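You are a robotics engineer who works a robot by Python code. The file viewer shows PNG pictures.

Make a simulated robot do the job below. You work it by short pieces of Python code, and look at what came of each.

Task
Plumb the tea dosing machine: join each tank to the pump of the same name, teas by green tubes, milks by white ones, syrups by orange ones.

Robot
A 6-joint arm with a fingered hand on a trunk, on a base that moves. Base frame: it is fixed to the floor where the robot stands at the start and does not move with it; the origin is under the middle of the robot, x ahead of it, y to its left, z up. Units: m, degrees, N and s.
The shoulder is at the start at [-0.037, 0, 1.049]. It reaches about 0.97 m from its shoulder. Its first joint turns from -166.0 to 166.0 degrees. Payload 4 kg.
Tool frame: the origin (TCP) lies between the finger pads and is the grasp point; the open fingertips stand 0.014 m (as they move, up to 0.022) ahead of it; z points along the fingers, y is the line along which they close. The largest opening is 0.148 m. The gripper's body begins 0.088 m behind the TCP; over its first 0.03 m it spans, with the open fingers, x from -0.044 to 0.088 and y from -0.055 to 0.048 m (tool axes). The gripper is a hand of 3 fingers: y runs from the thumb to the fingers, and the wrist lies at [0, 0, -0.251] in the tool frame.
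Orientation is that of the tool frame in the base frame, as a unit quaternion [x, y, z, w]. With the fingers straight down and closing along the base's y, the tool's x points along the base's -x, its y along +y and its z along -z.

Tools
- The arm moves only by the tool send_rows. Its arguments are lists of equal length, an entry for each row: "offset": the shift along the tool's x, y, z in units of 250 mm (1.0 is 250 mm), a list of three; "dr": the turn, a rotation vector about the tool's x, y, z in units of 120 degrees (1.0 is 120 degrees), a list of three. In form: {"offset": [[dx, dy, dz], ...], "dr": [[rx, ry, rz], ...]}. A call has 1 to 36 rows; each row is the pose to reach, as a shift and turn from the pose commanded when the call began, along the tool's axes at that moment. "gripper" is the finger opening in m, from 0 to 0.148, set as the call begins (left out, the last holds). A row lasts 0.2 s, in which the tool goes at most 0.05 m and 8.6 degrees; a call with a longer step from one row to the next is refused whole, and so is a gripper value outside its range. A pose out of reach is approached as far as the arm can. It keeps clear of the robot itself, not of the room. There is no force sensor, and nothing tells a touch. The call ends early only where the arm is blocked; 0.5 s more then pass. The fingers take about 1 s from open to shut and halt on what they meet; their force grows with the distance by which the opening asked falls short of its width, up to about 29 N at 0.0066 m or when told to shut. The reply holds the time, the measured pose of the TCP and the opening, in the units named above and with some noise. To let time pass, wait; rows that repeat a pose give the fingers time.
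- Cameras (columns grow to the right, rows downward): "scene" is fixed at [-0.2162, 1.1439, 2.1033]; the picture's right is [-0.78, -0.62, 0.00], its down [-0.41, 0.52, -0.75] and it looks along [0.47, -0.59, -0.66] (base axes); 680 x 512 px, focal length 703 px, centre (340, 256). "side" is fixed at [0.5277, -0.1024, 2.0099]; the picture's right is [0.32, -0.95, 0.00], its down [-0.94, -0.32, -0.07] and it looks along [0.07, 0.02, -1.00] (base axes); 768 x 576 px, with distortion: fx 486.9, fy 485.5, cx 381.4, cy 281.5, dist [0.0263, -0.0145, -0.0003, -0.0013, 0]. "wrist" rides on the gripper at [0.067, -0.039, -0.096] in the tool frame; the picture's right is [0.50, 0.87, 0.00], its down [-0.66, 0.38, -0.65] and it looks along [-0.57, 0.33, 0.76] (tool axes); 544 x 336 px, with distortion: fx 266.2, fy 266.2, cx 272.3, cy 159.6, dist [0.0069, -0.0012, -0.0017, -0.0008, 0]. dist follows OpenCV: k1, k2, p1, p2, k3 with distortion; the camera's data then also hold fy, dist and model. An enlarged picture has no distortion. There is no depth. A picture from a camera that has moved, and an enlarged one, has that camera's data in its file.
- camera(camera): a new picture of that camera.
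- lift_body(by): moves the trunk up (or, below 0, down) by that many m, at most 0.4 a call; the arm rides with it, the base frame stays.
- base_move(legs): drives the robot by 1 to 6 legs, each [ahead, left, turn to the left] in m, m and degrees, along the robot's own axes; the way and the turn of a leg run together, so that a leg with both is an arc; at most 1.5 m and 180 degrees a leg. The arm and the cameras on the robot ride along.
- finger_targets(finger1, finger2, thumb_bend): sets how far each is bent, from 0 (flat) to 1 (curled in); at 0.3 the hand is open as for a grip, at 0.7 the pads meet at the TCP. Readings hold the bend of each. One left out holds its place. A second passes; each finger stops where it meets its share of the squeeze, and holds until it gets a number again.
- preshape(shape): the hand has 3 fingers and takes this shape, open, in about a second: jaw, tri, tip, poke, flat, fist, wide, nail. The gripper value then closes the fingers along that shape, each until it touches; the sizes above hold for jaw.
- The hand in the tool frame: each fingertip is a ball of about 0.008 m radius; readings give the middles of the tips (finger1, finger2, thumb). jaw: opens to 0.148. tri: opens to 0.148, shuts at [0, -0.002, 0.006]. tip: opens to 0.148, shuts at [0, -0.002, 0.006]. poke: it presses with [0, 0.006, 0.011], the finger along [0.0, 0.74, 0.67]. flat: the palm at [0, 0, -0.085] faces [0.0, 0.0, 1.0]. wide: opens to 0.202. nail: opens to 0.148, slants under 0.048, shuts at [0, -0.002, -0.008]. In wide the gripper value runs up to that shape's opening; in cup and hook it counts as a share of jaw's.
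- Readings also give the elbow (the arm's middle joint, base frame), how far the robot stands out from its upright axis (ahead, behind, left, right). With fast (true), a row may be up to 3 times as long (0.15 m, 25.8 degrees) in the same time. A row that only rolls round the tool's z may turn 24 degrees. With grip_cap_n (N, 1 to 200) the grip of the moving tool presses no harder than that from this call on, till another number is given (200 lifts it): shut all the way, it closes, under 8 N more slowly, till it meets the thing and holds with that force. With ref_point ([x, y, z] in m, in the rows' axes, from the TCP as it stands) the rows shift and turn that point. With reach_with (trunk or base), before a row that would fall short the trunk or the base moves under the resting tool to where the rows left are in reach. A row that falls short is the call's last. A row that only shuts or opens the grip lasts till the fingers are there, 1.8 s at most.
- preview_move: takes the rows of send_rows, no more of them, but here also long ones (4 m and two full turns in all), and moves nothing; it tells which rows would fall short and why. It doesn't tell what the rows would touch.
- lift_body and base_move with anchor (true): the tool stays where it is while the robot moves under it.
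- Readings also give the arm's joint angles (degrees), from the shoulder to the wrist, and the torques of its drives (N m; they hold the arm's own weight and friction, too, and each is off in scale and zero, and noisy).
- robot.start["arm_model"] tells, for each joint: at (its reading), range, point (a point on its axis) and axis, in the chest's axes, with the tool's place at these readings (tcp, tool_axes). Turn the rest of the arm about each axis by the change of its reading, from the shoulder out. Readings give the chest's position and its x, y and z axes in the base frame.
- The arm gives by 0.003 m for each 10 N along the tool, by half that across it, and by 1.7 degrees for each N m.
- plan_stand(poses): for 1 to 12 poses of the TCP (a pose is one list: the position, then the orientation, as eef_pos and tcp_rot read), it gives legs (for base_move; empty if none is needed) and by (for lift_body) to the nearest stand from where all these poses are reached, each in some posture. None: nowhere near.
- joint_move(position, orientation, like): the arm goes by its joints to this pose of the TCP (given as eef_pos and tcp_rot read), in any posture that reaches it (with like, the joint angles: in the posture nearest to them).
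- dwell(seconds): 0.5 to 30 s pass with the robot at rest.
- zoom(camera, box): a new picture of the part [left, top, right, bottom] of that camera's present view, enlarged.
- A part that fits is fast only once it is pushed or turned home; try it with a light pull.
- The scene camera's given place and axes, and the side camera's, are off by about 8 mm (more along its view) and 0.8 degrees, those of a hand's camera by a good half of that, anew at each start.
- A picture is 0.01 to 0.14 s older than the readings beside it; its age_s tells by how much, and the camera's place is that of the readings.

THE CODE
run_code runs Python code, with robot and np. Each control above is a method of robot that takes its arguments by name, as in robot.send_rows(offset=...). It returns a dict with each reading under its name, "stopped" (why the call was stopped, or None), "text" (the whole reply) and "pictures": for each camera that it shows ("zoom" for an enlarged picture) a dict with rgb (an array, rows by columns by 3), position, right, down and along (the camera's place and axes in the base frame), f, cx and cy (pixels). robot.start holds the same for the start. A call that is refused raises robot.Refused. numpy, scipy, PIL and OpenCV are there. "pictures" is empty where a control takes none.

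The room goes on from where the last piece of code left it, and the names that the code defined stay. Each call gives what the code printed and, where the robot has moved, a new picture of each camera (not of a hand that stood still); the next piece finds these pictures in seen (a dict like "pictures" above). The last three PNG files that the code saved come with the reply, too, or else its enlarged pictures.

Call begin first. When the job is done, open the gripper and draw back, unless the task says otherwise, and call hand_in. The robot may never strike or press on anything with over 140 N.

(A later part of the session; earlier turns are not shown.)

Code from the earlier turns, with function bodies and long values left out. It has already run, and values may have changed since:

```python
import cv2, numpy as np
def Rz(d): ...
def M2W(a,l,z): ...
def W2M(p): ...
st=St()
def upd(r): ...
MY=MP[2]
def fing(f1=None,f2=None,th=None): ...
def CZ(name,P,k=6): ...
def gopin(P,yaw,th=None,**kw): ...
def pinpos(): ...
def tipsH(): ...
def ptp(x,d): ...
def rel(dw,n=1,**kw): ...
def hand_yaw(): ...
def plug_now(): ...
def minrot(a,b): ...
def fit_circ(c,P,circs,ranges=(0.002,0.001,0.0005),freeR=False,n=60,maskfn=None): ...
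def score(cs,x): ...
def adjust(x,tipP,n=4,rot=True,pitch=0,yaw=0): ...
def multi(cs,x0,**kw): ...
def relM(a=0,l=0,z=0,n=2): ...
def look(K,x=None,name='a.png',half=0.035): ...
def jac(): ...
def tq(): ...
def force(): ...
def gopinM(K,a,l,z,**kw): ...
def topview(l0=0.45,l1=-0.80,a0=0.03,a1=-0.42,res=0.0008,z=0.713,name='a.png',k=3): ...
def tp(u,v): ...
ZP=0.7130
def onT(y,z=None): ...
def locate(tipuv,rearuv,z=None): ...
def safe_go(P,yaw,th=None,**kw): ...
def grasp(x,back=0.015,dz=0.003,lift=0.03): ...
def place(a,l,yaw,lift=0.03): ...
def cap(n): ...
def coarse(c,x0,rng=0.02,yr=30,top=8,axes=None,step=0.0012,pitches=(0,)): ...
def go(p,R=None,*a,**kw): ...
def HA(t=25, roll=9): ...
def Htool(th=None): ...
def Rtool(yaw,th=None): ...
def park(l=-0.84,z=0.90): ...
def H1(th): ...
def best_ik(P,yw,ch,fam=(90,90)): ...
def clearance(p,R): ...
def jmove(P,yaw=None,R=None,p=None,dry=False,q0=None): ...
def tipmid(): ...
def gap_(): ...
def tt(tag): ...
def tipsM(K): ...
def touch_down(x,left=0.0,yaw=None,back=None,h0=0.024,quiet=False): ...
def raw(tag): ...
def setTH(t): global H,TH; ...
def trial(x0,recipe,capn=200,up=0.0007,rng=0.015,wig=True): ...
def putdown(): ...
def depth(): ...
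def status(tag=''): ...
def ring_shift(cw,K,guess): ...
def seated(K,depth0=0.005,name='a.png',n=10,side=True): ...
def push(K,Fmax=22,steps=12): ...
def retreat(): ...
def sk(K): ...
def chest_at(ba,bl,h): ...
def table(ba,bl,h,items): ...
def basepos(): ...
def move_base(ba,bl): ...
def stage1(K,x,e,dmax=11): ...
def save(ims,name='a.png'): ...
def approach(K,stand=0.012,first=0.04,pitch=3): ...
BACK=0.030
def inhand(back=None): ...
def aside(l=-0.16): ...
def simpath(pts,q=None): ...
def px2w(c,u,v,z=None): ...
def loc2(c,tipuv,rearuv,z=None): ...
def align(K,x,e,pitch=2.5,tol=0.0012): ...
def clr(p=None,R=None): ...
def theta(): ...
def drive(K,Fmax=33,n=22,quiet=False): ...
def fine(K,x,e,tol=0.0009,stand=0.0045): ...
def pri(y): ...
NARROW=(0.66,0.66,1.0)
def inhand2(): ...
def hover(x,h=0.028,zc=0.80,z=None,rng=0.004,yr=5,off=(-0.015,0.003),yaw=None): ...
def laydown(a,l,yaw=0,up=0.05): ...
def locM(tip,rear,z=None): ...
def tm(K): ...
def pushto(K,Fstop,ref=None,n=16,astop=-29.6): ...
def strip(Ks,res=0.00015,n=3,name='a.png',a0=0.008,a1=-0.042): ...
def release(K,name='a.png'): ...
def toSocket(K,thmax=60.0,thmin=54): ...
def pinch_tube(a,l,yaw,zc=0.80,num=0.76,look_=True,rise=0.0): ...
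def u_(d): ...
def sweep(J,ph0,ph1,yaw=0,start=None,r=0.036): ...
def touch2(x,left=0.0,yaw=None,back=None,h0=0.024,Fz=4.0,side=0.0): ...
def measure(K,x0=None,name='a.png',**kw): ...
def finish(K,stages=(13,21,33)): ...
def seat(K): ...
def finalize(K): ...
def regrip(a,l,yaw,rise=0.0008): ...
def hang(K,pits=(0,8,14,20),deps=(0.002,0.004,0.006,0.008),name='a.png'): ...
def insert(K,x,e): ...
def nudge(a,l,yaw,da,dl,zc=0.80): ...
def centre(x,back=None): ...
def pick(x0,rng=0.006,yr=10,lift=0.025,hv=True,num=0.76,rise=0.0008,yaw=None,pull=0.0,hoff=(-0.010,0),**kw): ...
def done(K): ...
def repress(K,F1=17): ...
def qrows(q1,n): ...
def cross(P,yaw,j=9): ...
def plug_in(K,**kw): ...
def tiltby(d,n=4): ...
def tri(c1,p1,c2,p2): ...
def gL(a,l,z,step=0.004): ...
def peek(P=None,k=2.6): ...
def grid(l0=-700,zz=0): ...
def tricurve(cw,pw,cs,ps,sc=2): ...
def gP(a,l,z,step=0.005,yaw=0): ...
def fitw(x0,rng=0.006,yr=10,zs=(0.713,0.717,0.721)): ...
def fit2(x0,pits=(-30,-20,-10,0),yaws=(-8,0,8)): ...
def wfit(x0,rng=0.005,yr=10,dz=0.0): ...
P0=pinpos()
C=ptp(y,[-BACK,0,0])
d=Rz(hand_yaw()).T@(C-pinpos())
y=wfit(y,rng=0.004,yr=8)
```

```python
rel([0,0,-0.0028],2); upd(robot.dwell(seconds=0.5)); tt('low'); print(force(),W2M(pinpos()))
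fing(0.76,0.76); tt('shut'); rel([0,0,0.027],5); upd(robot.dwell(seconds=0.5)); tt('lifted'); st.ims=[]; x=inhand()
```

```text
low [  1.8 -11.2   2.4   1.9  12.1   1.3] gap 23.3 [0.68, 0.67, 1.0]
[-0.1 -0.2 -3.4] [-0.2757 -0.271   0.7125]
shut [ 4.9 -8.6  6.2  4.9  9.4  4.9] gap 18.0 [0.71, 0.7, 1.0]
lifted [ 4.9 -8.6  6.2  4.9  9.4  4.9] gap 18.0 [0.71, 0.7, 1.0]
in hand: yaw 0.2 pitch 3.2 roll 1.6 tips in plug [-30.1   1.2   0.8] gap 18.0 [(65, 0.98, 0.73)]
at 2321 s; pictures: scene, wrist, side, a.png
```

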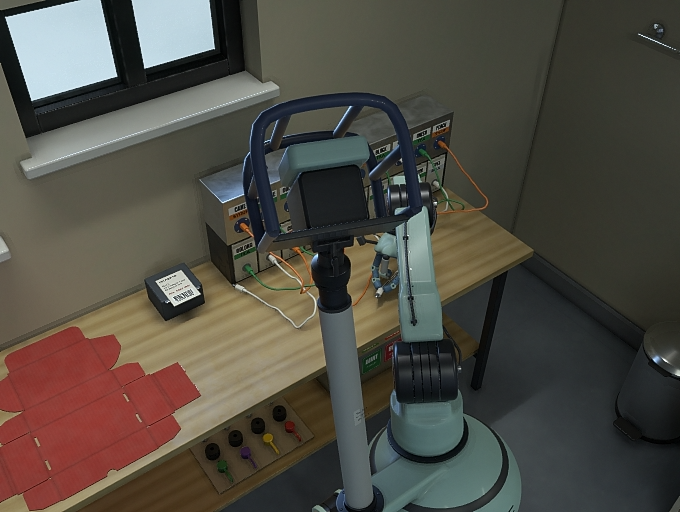

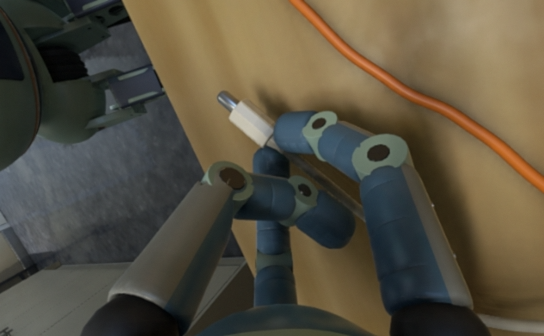

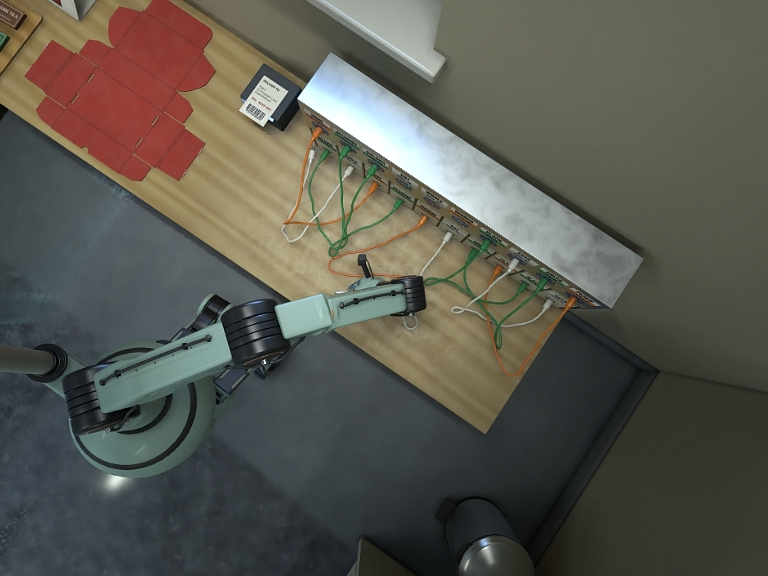

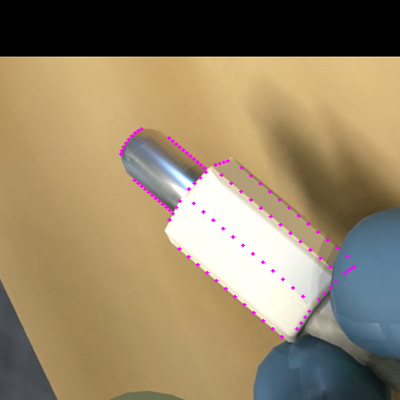

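```python
pts=[(-0.255,-0.295,0.80,85),(-0.225,-0.30,0.875,45),(-0.17,-0.26,0.912,10),(-0.095,-0.234,0.911,0)]
simpath(pts)
for p_ in pts:
    gopin(M2W(*p_[:3]),MY+p_[3],step=0.012,astep=4); print(gap_())
upd(robot.dwell(seconds=0.5)); st.ims=[]; x=inhand()
```

```text
(-0.255, -0.295, 0.8, 85) [44. 48. 72. 33. 77. 36.] 0.0 min|J6| 77 clear 0.164
(-0.225, -0.3, 0.875, 45) [46. 34. 88. 48. 61. 62.] 0.0 min|J6| 61 clear 0.165
(-0.17, -0.26, 0.912, 10) [ 36.  22. 100.  54.  36.  95.] 0.0 min|J6| 36 clear 0.153
(-0.095, -0.234, 0.911, 0) [ 27.  26.  91.  41.  28. 122.] 0.0 min|J6| 28 clear 0.084
18.0
19.0
18.0
17.3
in hand: yaw 4.9 pitch 13.5 roll 19.1 tips in plug [-31.3  -0.4   3.3] gap 17.3 [(72, 0.83, 0.64)]
at 2331 s; pictures: scene, wrist, side, a.png
```

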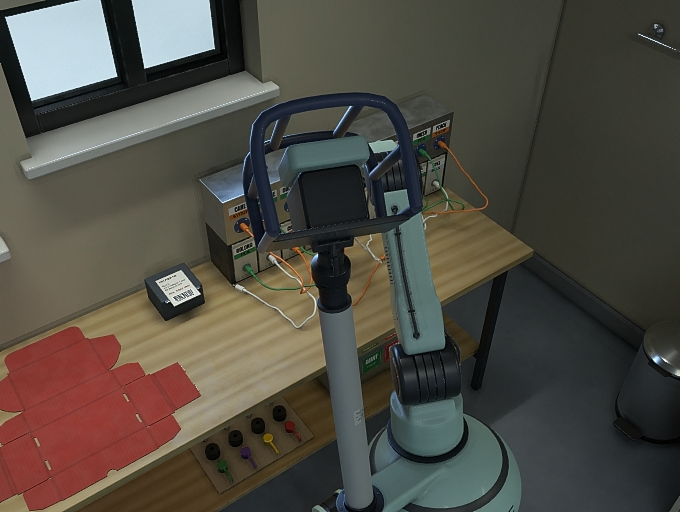

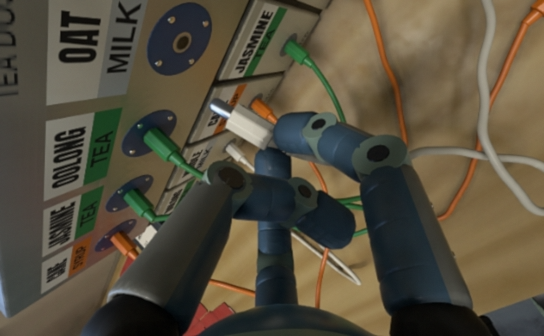

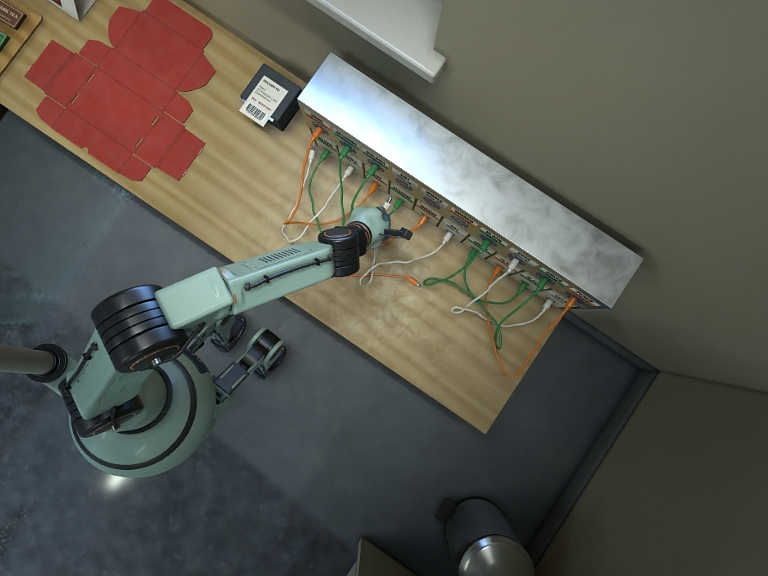

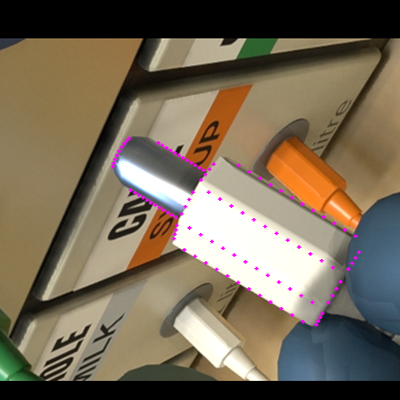

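```python
K=('P',3); plug_in(K,thmax=61.5); print(clr())
```

```text
at socket [ 3.7 -7.6  6.2  3.1  8.7  4.5] gap 16.4 [0.71, 0.7, 1.0]
[ 23.7  32.9  79.6  24.9  32.6 144.7]
tip-socket mm [-11.62  -2.04  -0.91] yaw -0.0 pitch 7.6 roll 20.3 [(72, 0.96, 0.76), (44, 0.59, 0.5)] hole True 0.99 wsh [ 0.4 -0.1  0.2] wrist only [-11.4  -1.8  -1.3] [-0.2  7.8] 0.76
tip-socket mm [-5.8   0.23 -1.13] yaw 2.2 pitch 5.1 roll 20.0 [(60, 0.9, 0.68), (47, 0.74, 0.67)] hole True 0.93 wsh [ 1.3 -0.9  0.2] wrist only [-5.3  0.  -0.7] [0.5 8. ] 0.76
tip-socket mm [-4.97 -0.43  0.08] yaw 2.3 pitch 4.6 roll 20.6 [(60, 0.88, 0.67), (45, 0.73, 0.65)] hole True 0.97 wsh [-0.3 -0.7 -0.6] wrist only [-4.3 -0.5  0.3] [0.4 8. ] 0.75
[ 23.4  33.8  77.3  24.1  34.  144.6] 61.6 -3.6 True
[ 22.  39.  67.  21.  38. 149.   0.]
tips in plug [-32.4  -0.2   0.8]
a-44.0 l-0.2 z-2.5 g16.4 F[-0.1 -0.2 -0.1] | a-44.1 l-0.2 z-3.0 g16.4 F[ 0.6 -0.2  0.4] | a-41.4 l-0.4 z-3.8 g16.1 F[ 2.6 -0.1  0.6] there
hang gap 9.1 [ 0.1  8.6 29.4] [(37, 0.95)] cone [-38.8   0.4  -6. ] tips [-39.8  -0.   -2.8] ring 0.85
[ 3.5 -0.1  0.7]
hang gap 8.5 [ 0.4  3.1 27.6] [(38, 0.92)] cone [-38.4  -0.1  -2. ] tips [-38.4  -0.7  -0.3] ring 0.7
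hang gap 8.6 [ 0.4  3.1 27.7] [(38, 0.92)] cone [-38.6   0.3  -1.8] tips [-38.5  -0.4  -0.2] ring 0.68
a-37.5 l-1.7 z1.8 g16.9 F[ 3.5 -0.4  0.3] | a-35.2 l-0.9 z1.8 g17.6 F[5.3 0.  0.6] | a-35.7 l-1.5 z1.1 g16.5 F[ 7.8 -0.1 -0. ] force
hang gap 6.5 [ 2.6 -0.5 15. ] [(33, 0.94)] cone [-36.4  -1.7   1. ] tips [-35.7  -1.1   1.4] ring 0.47
a-35.2 l-1.1 z0.8 g16.8 F[10.   0.3 -0.8] | a-35.2 l0.8 z0.5 g16.8 F[13.1  0.8 -1.8] force
hang gap 5.1 [-0.8  4.5 18.6] [(35, 0.94)] cone [-35.   1.  -3.] tips [-35.9   0.8   0.2] ring 0.8
a-33.2 l-0.1 z0.1 g16.5 F[14.1  0.8 -0. ] | a-29.1 l0.5 z1.9 g16.2 F[12.4  0.9 -0.5] there
hang gap -0.1 [ 0.2  0.6 29.5] [(34, 1.0)] cone [-29.9   0.6   0.2] tips [-29.2   1.    2.2] ring 0.6
-0.11100909397616987 True
seat tips [-30.4  -8.2   3.2 -30.6   8.5   2.6] gap 16.8 F [16.8  1.  -0.4]
hang gap 0.1 [ 0.7 -1.  17.4] [(32, 0.97)] cone [-30.1  -0.5   0.9] tips [-30.5   0.    2.8] ring 0.83
[17.  20.1 12.1 17.1 53.3 48. ]
at 2350 s; pictures: scene, wrist, side, a.png
```

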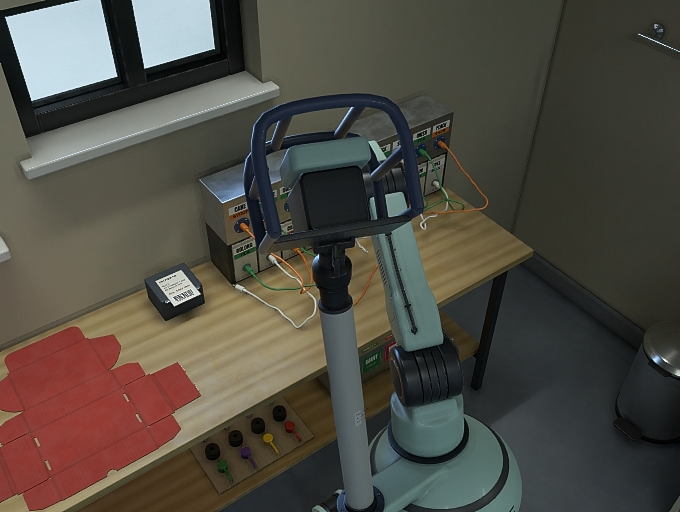

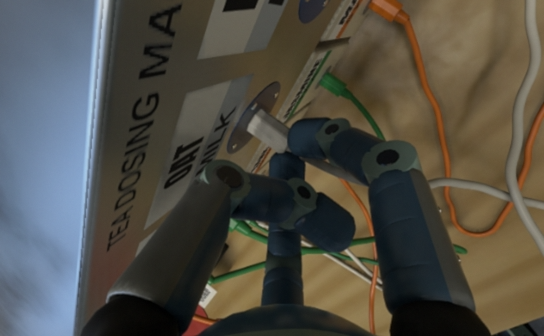

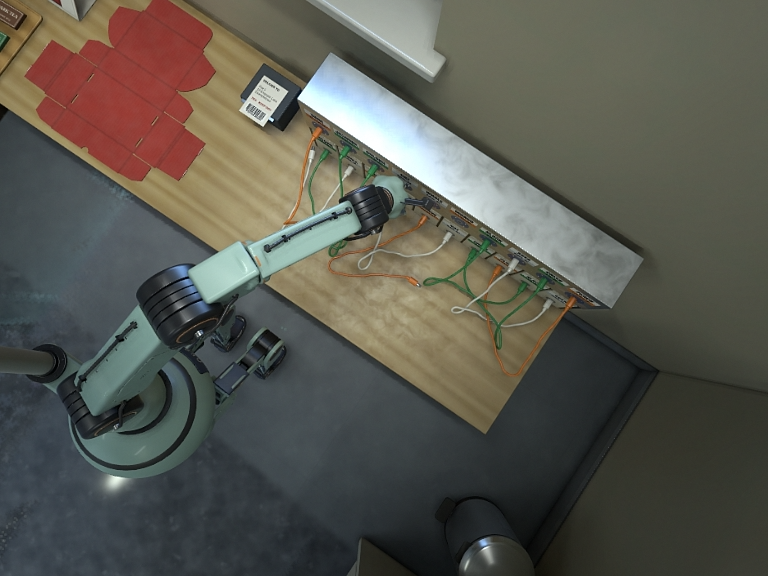

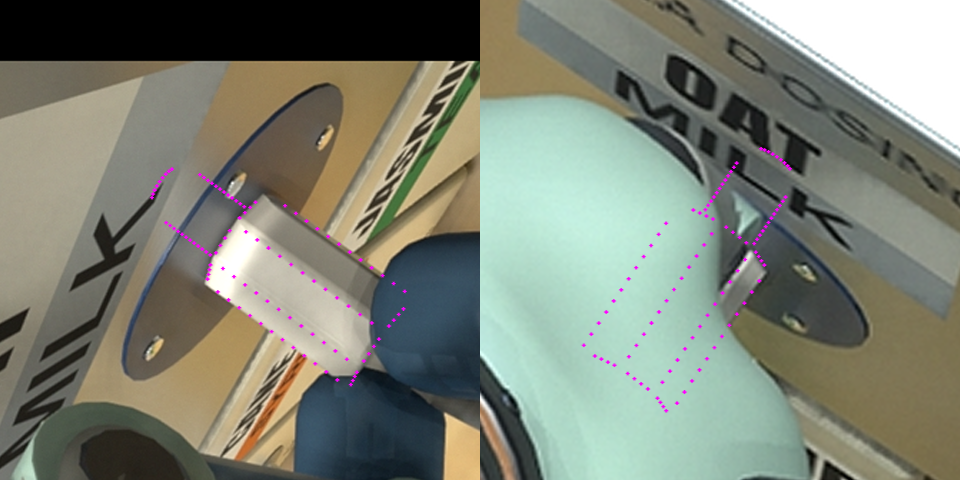

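```python
done(K); gopin(M2W(-0.16,-0.24,0.98),MY); gopin(M2W(-0.34,-0.42,0.96),MY+35)
topview(0.16,-0.56,0.06,-0.36,0.0006,name='a.png'); strip([('P',0),('P',1),('P',2),('P',3),('T',3),('T',4),('T',5)],name='b.png');
```

```text
pull tips [-31.9  -8.    6.5 -31.8   9.    4.5] gap 17.2 F [-3.5 -0.2  3.4]
('P', 3) gap mm 0.4 yaw 0.8 pitch -0.3 roll -17.7 [(36, 0.69), (40, 0.97)] ring 0.62 [ 0.7 -1.4 -0.2]
at 2363 s; pictures: scene, wrist, side, a.png, b.png
```

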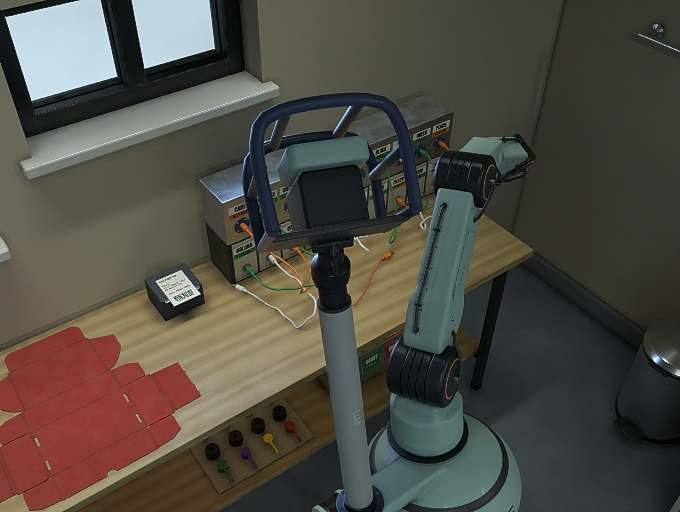

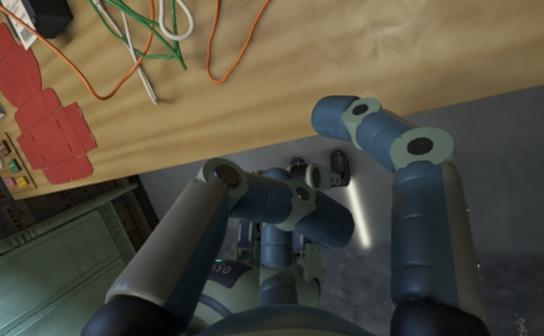

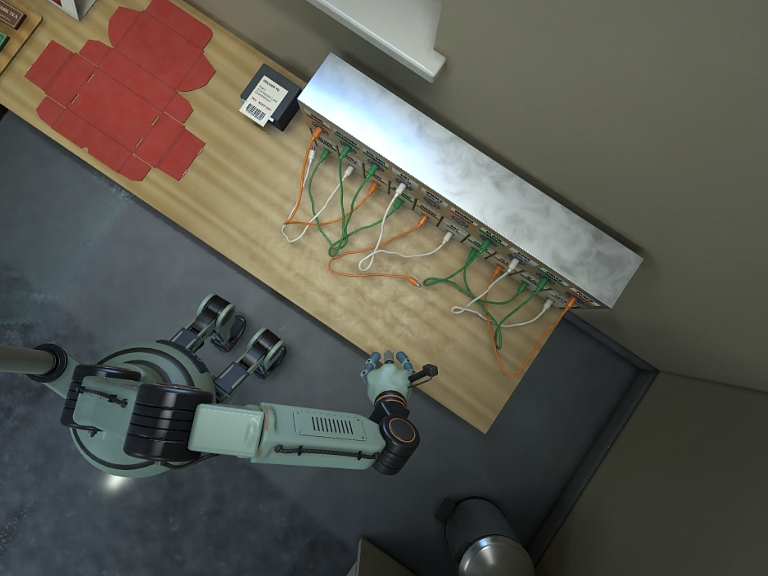

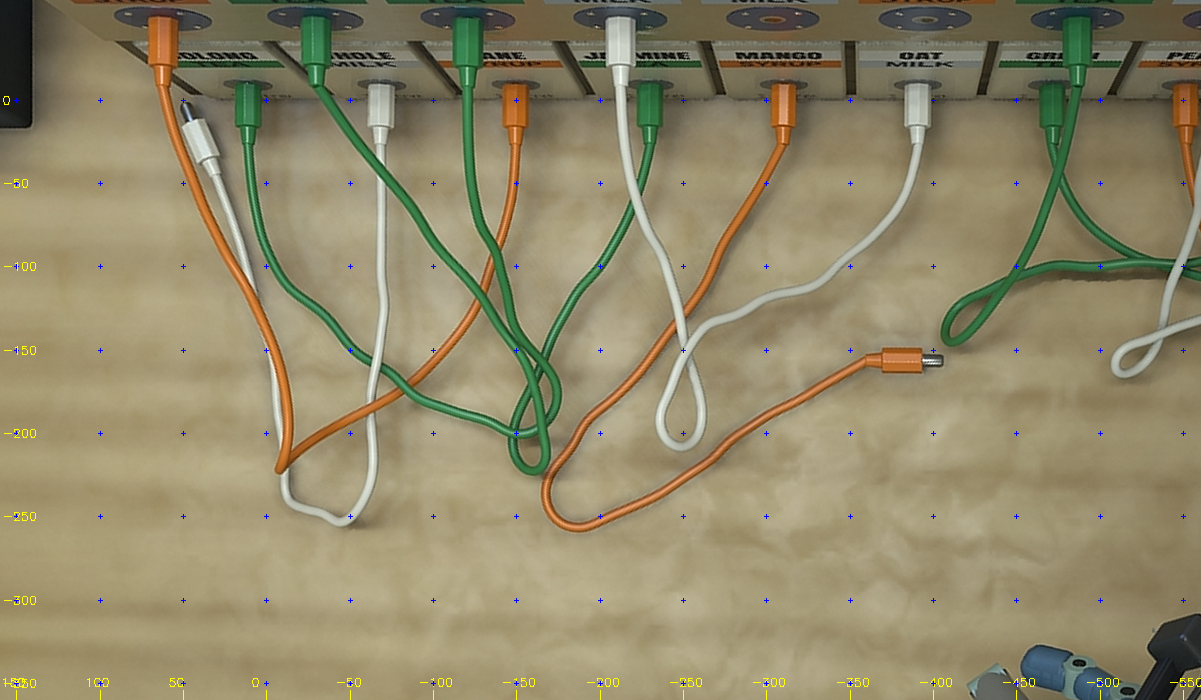

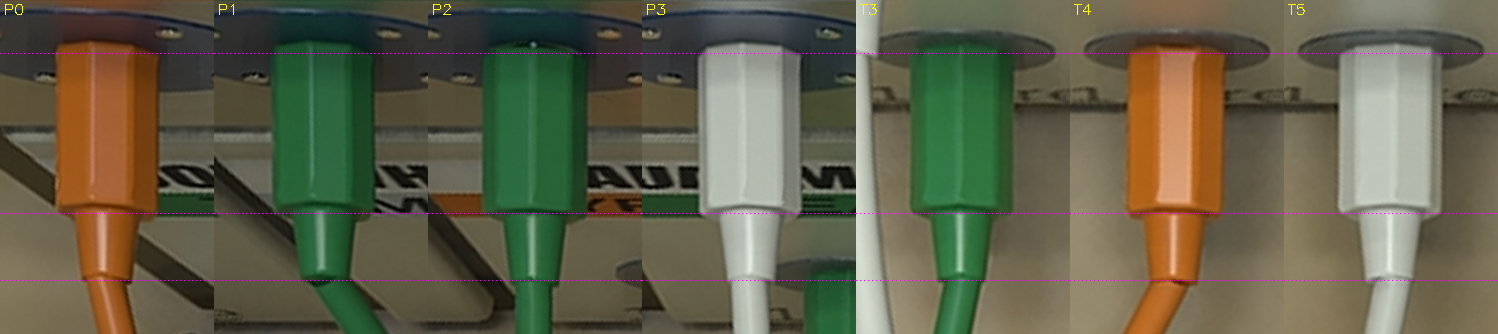

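```python
gopin(M2W(-0.30,-0.15,0.97),MY+35)
jmove(M2W(-0.29,0.25,0.97),MY-30); print(st.q)
move_base(-0.688,-0.58)
simpath([(-0.22,-0.33,0.86,-60),(-0.178,-0.322,0.7145,-62),(-0.215,-0.342,0.7145,-62),(-0.20,-0.375,0.7145,-85),(-0.20,-0.39,0.80,-60),(-0.17,-0.39,0.90,-15),(-0.095,-0.39,0.91,0),(-0.03,-0.39,0.905,0)])
```

```text
jmove [-48.  11. 109. 129. -56. 108.] clear 0.118 zmin 0.969
[-48.1  10.8 109.8 129.1 -56.1 108.4]
base (array([-0.6847, -0.5762]), np.float64(-0.06397326302355033)) hand [-0.2871 -0.3272  0.9696]
(-0.22, -0.33, 0.86, -60) [-41.  34.  89. 135. -64. 126.] 0.0 min|J6| 57 clear 0.191
(-0.178, -0.322, 0.7145, -62) [-37.  54.  76. 132. -58. 131.] 0.0 min|J6| 58 clear 0.147
(-0.215, -0.342, 0.7145, -62) [-38.  49.  87. 129. -54. 137.] 0.0 min|J6| 54 clear 0.184
(-0.2, -0.375, 0.7145, -85) [-33.  54.  75. 141. -65. 142.] 0.0 min|J6| 56 clear 0.15
(-0.2, -0.39, 0.8, -60) [-34.  37.  94. 130. -55. 129.] 0.0 min|J6| 55 clear 0.171
(-0.17, -0.39, 0.9, -15) [-29.  18. 108. 122. -32.  90.] 0.0 min|J6| 32 clear 0.159
(-0.095, -0.39, 0.91, 0) [-22.  23.  96. 141. -24.  53.] 0.0 min|J6| 24 clear 0.084
(-0.03, -0.39, 0.905, 0) [-19.  32.  81. 151. -28.  40.] 0.0 min|J6| 24 clear 0.019
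at 2374 s; pictures: scene, wrist, side
```

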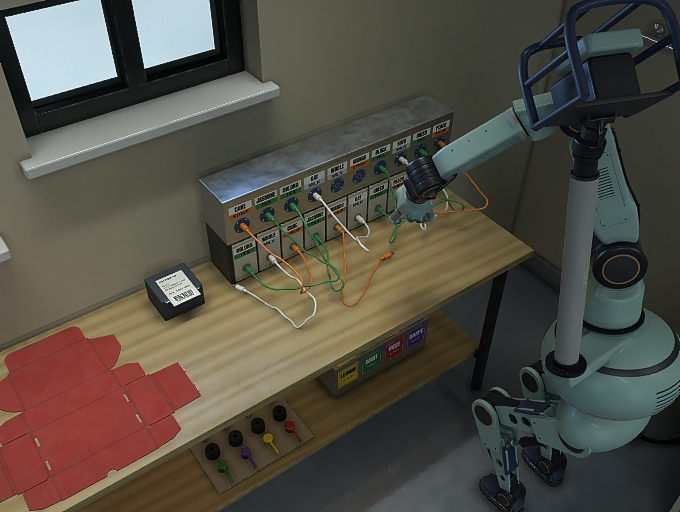

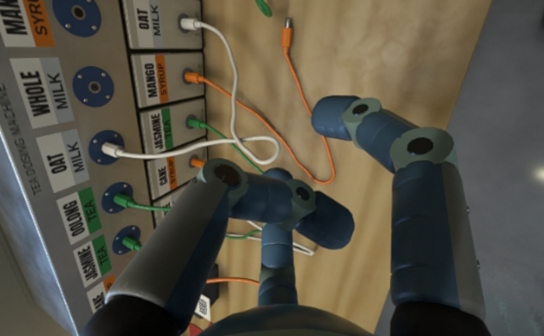

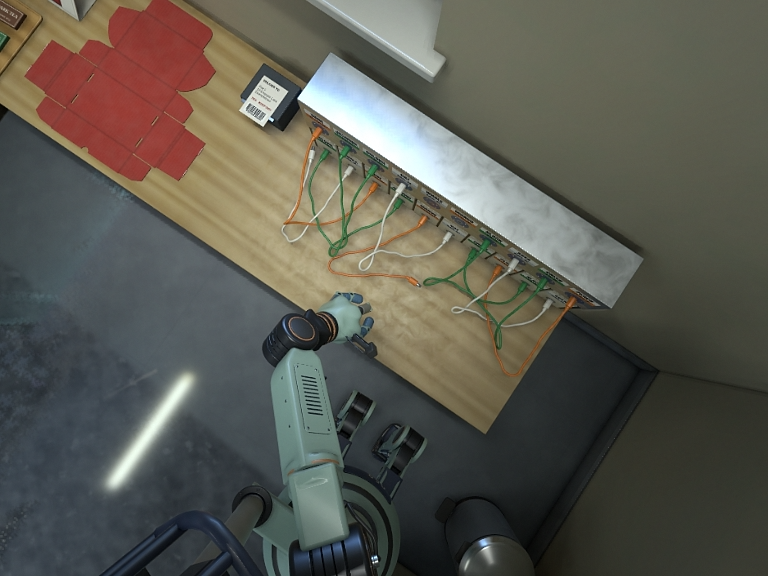

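```python
gopin(M2W(-0.20,-0.36,0.84),MY-35); fing(*NARROW); gopin(M2W(-0.175,-0.35,0.76),MY-35,step=0.015); gopin(M2W(-0.1695,-0.3385,0.733),MY-38,step=0.01); upd(robot.dwell(seconds=0.5))
ims=[CZ('wrist',M2W(-0.165,-0.35,0.713),2)['rgb']]
gopin(M2W(-0.1695,-0.3385,0.7145),MY-38,step=0.006); st.t0=tq(); tt('down'); ims.append(CZ('wrist',M2W(-0.165,-0.35,0.713),2)['rgb']); save(ims)
```

```text
down [  1.4 -13.3   0.8   1.1  13.2  -0. ] gap 26.5 [0.66, 0.66, 1.0]
at 2381 s; pictures: scene, wrist, side, a.png
```

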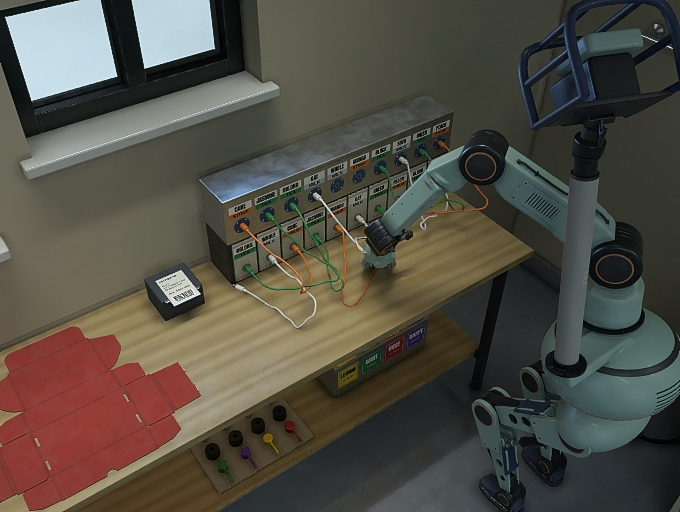

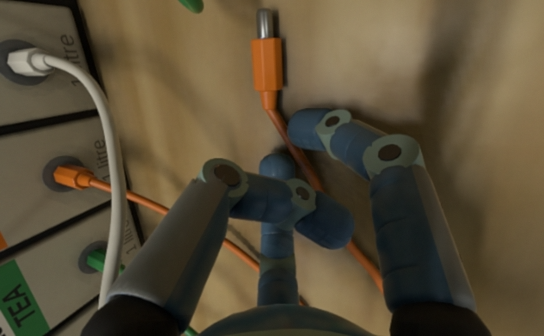

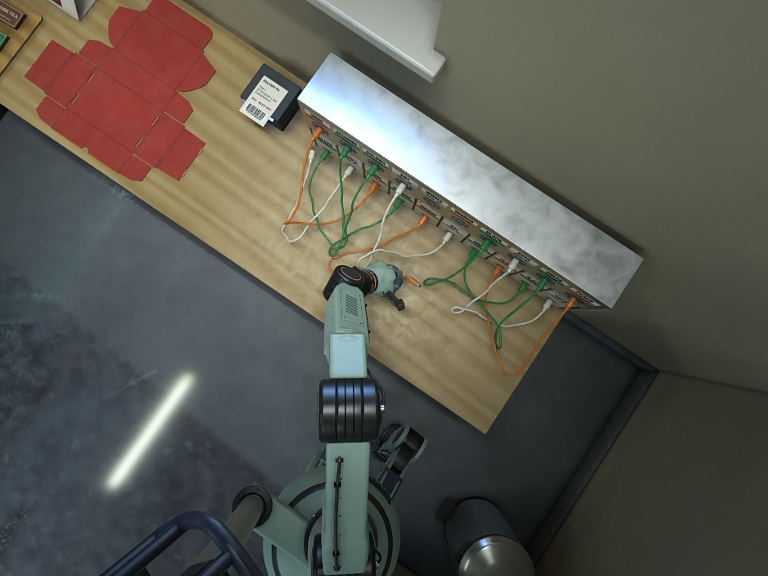

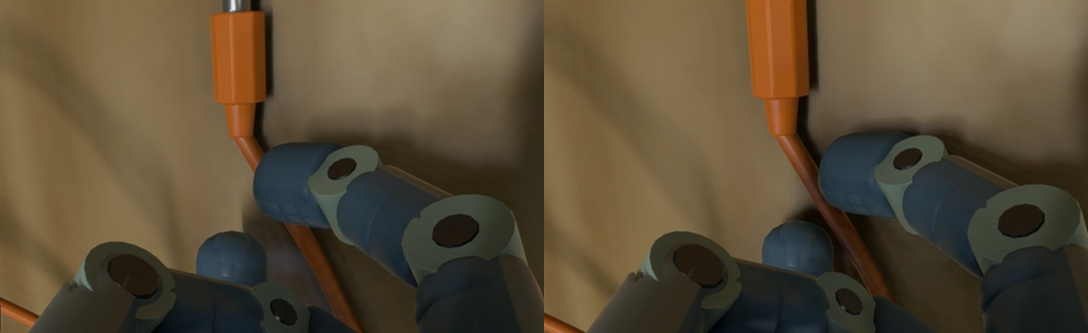

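```python
gopin(M2W(-0.222,-0.362,0.7145),MY-55,step=0.005,astep=3); upd(robot.dwell(seconds=0.5)); tt('pushed'); print(force())
cw=CZ('wrist',M2W(-0.21,-0.395,0.713),2.0); save([cw['rgb']],'b.png')
```

```text
pushed [  1.4 -13.3   0.8   1.1  13.2  -0. ] gap 26.5 [0.66, 0.66, 1.0]
[-0.5 -0.7 -0.3]
at 2384 s; pictures: scene, wrist, side, b.png
```

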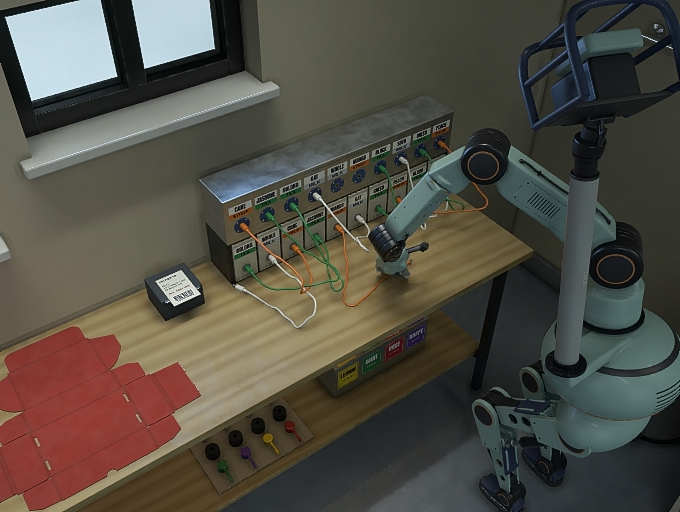

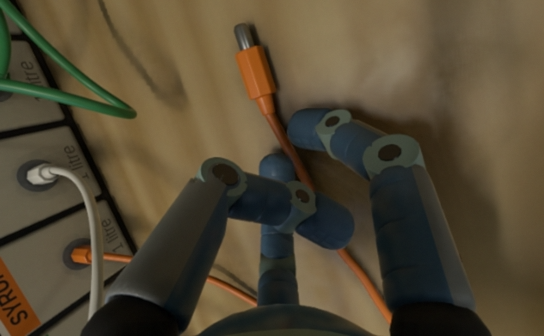

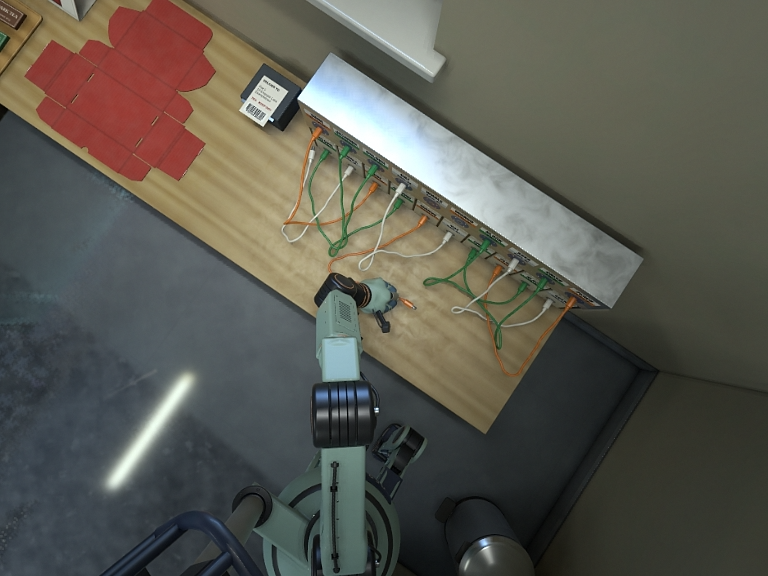

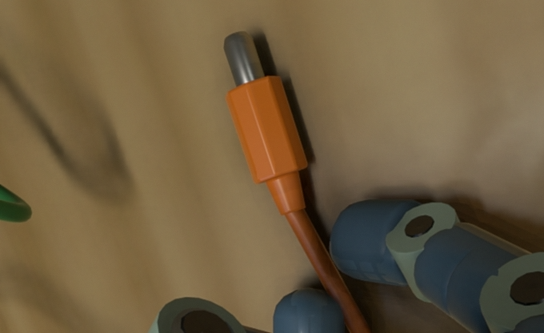

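```python
tip=px2w(cw,237,35); rear=px2w(cw,280,175); ax=(tip-rear)/np.linalg.norm(tip-rear); x0=np.r_[tip-0.013*ax,np.degrees(np.arctan2(ax[1],ax[0])),0,0]
y=wfit(x0); C=ptp(y,[-BACK-0.008,0,0]); C[2]=0.7147
gopin(C,y[3],step=0.003,astep=3); upd(robot.dwell(seconds=0.5)); print(st.q); y=wfit(y,rng=0.006,yr=12)
C=ptp(y,[-BACK,0,0]); C[2]=0.7140; gopin(C,y[3],step=0.002,astep=3); upd(robot.dwell(seconds=0.5)); tt('at'); print(force(),W2M(pinpos())); y=wfit(y,rng=0.004,yr=8)
```

```text
[-89.3  -1.1   5.3] [(89, 0.81, 0.74)] cone [-212.5 -385.4  713.9] in hand frame [24.1 -6.5 -1.4] yaw diff -34.4
[-32.9  53.3  76.4 143.4 -66.2 145.4]
[-86.3  -1.6   4.5] [(65, 0.78, 0.74)] cone [-208.9 -385.1  714.4] in hand frame [ 8.5  5.2 -0.3] yaw diff 3.1
at [  1.4 -13.3   0.8   1.1  13.2  -0. ] gap 26.5 [0.66, 0.66, 1.0]
[-0.8  0.7  2.1] [-0.2082 -0.387   0.7139]
[-81.8   2.6  20.9] [(65, 0.45, 0.39)] cone [-209.1 -386.3  711.6] in hand frame [-0.8 -0.8 -2.3] yaw diff 4.6
at 2389 s; pictures: scene, wrist, side, a.png
```

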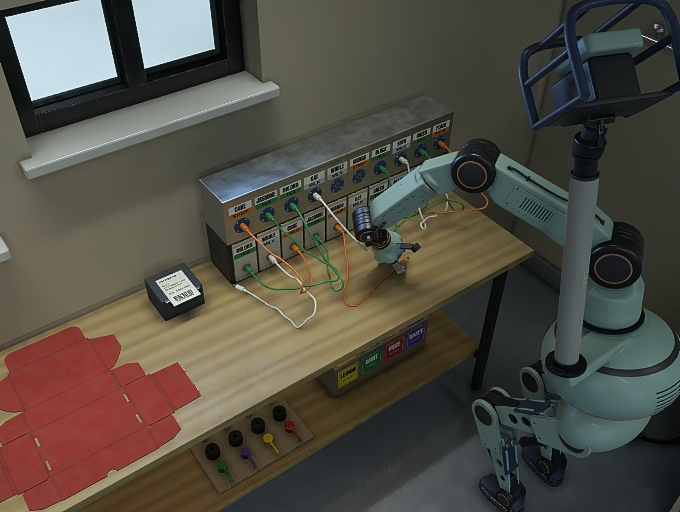

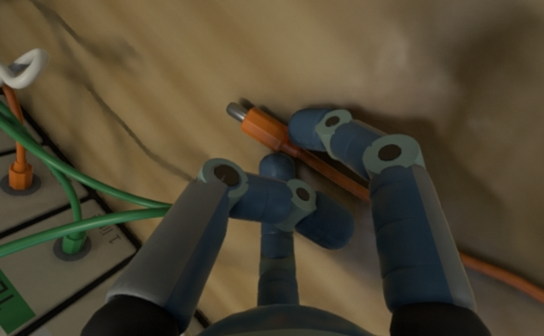

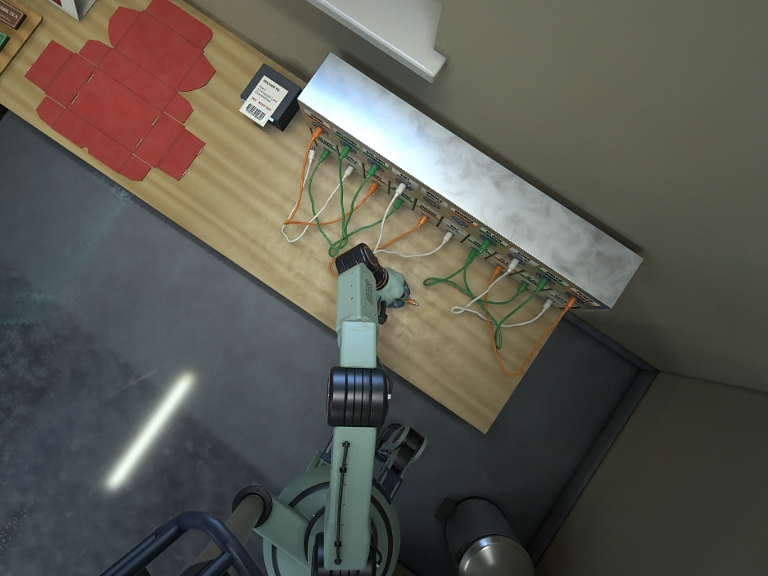

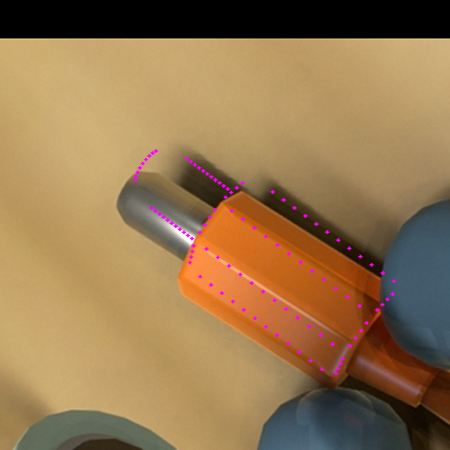

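```python
y[:3]+=Rz(hand_yaw())@[0,0.004,0]; y[4]=0; y=wfit(y,rng=0.005,yr=10)
d=Rz(hand_yaw()).T@(ptp(y,[-BACK,0,0])-pinpos())
gopin(pinpos()+Rz(hand_yaw())@[d[0]*0.8,0,0],hand_yaw()+np.clip(y[3]-hand_yaw(),-8,8),step=0.002,astep=3); upd(robot.dwell(seconds=0.5)); st.t0=tq(); t0=tipsH()[:2]
for i in range(5):
    rel([0,0,-0.001],1); t=tipsH()[:2]; F=force()
    if F[2]<-3: break
print(i,F,W2M(pinpos())); tt('down'); y=wfit(y,rng=0.004,yr=8)
```

```text
[-80.1   6.6   6.4] [(70, 0.77, 0.68)] cone [-206.7 -386.7  710. ] in hand frame [-0.2  1.5 -3.9] yaw diff 6.2
1 [ 0.3 -0.9 -5. ] [-0.208  -0.3857  0.7145]
down [  0.1 -12.7   0.4   1.4  13.    0.6] gap 25.7 [0.66, 0.66, 1.0]
[-80.7   7.    0.7] [(78, 0.73, 0.69)] cone [-205.2 -385.8  710. ] in hand frame [ 0.6  2.7 -4.4] yaw diff -0.6
at 2392 s; pictures: scene, wrist, side, a.png
```

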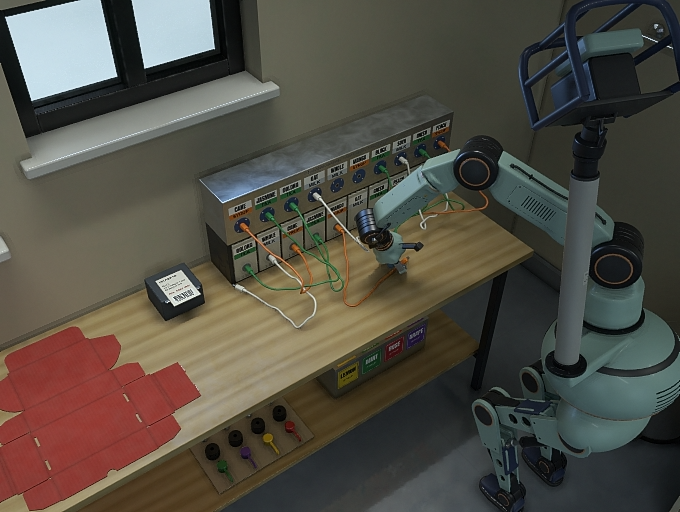

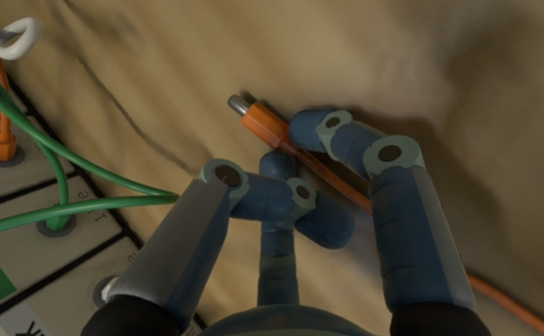

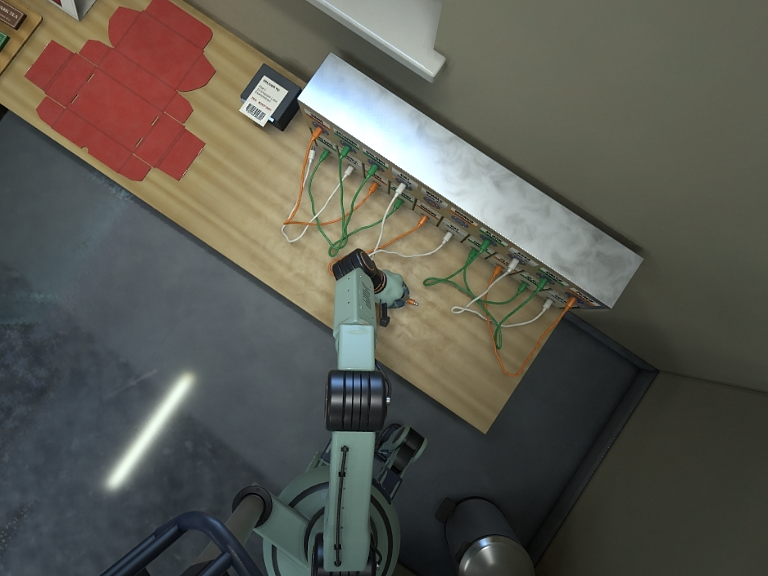

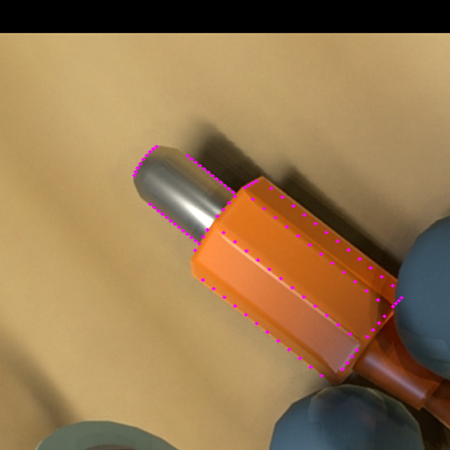

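```python
Rh=Rz(hand_yaw()); rel([0,0,0.003],2); rel(Rh@[-0.001,0.005,0],2); upd(robot.dwell(seconds=0.5)); y[4]=0; y[:3]+=Rh@[0,0.002,0]; y=wfit(y,rng=0.005,yr=8)
st.t0=tq()
for i in range(7):
    rel([0,0,-0.001],1); F=force()
    if F[2]<-3: break
print(i,F,W2M(pinpos())); tt('down'); y=wfit(y,rng=0.004,yr=8)
```

```text
[-79.2   6.9   0.1] [(76, 0.76, 0.71)] cone [-202.7 -385.4  709.8] in hand frame [ 1.2  1.1 -4.3] yaw diff 1.0
3 [-0.  -1.  -3.5] [-0.2036 -0.3833  0.7135]
down [  1.5 -12.5   1.1   2.1  11.7   1.6] gap 24.2 [0.66, 0.67, 1.0]
[-77.4   8.8  -6. ] [(77, 0.86, 0.72)] cone [-202.9 -386.2  708.8] in hand frame [ 3.   0.2 -4.7] yaw diff 2.7
at 2396 s; pictures: scene, wrist, side, a.png
```

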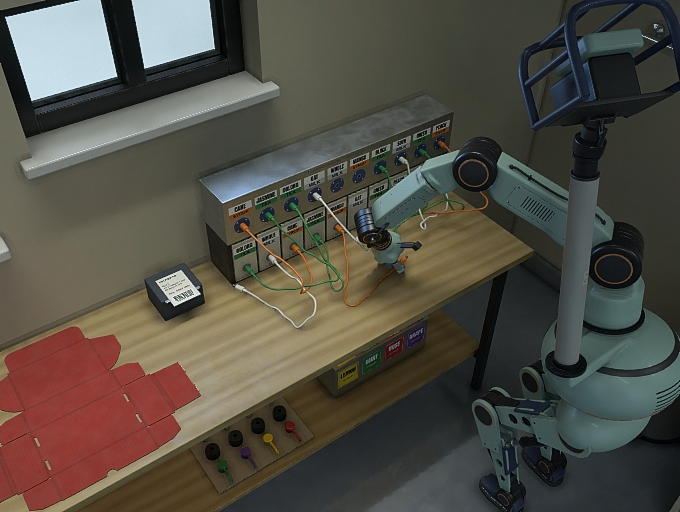

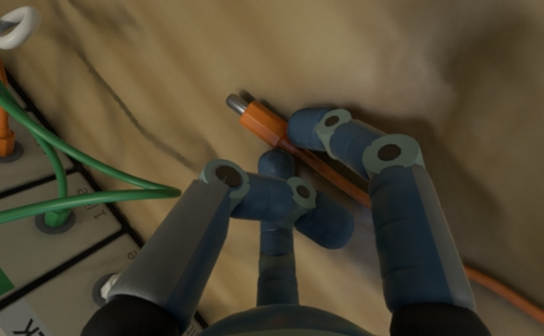

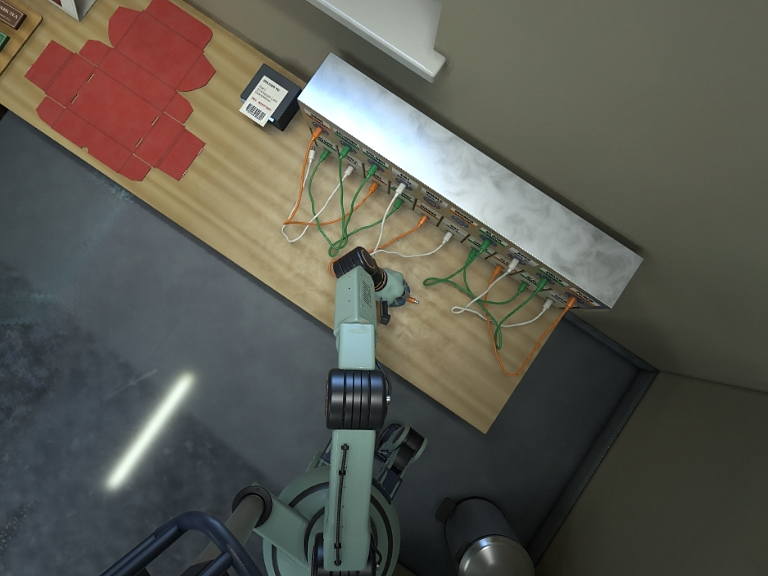

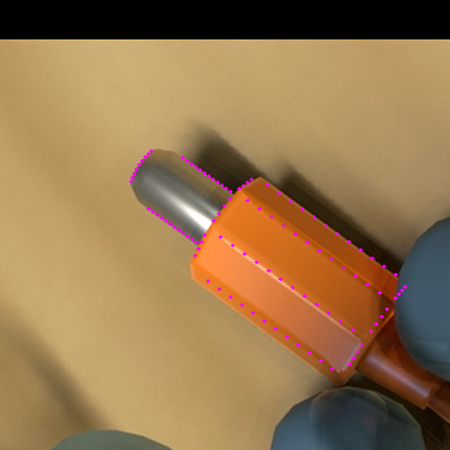

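```python
print(W2M(pinpos()), hand_yaw()-MY, force())
relM(0,0,-1.5); tt('lower'); print(force())
y=wfit(y)
```

```text
[-0.2036 -0.3833  0.7135] -80.10624817381797 [-0.  -1.  -3.5]
lower [  1.  -12.3   2.1   1.3  13.4   2.2] gap 25.7 [0.67, 0.67, 1.0]
[ 0.3 -1.3 -5.3]
[-76.9   8.   -6.4] [(76, 0.89, 0.73)] cone [-203.8 -386.   708.5] in hand frame [ 2.6 -0.6 -4.6] yaw diff 3.2
at 2397 s; pictures: scene, wrist, side, a.png
```

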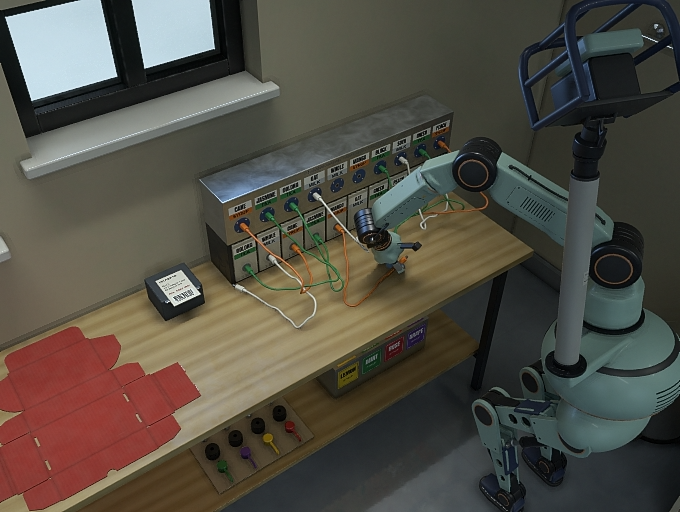

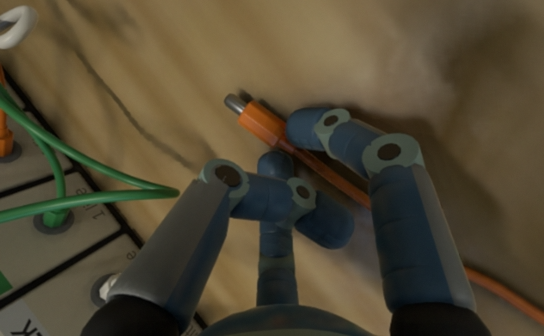

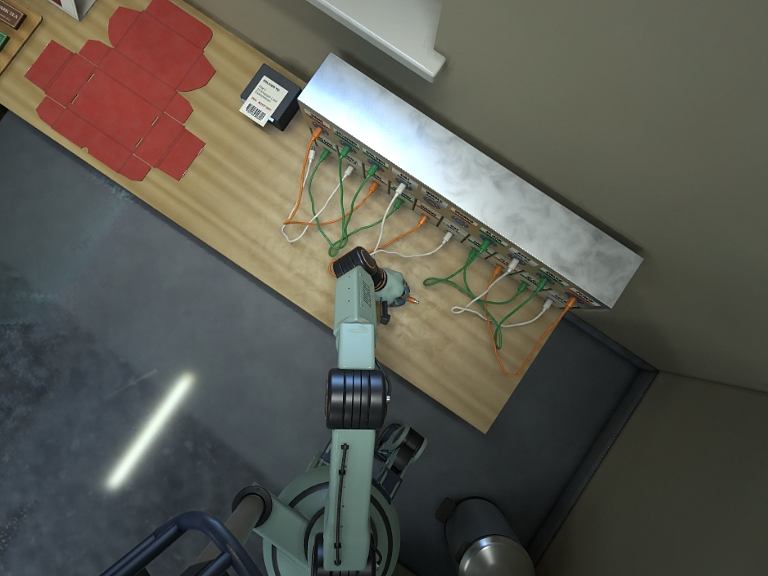

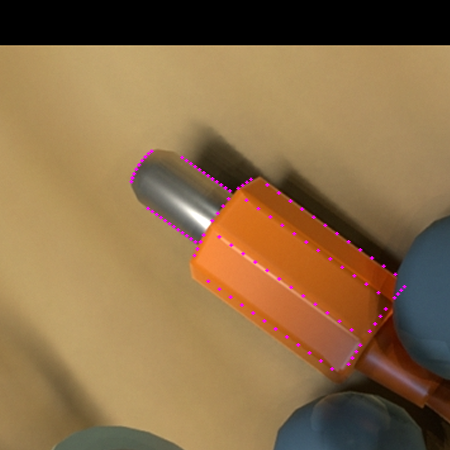

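```python
fing(0.76,0.76); tt('shut')
rel([0,0,0.025],5); upd(robot.dwell(seconds=0.5)); tt('lifted')
x=inhand()
```

```text
shut [ 4.5 -8.3  5.2  3.8 10.6  4.8] gap 18.9 [0.7, 0.7, 1.0]
lifted [ 4.5 -8.3  5.2  3.8 10.6  4.8] gap 18.9 [0.7, 0.7, 1.0]
in hand: yaw 1.4 pitch 7.9 roll -6.5 tips in plug [-29.9  -1.6   5.1] gap 18.9 [(76, 0.91, 0.77)]
at 2400 s; pictures: scene, wrist, side, a.png
```

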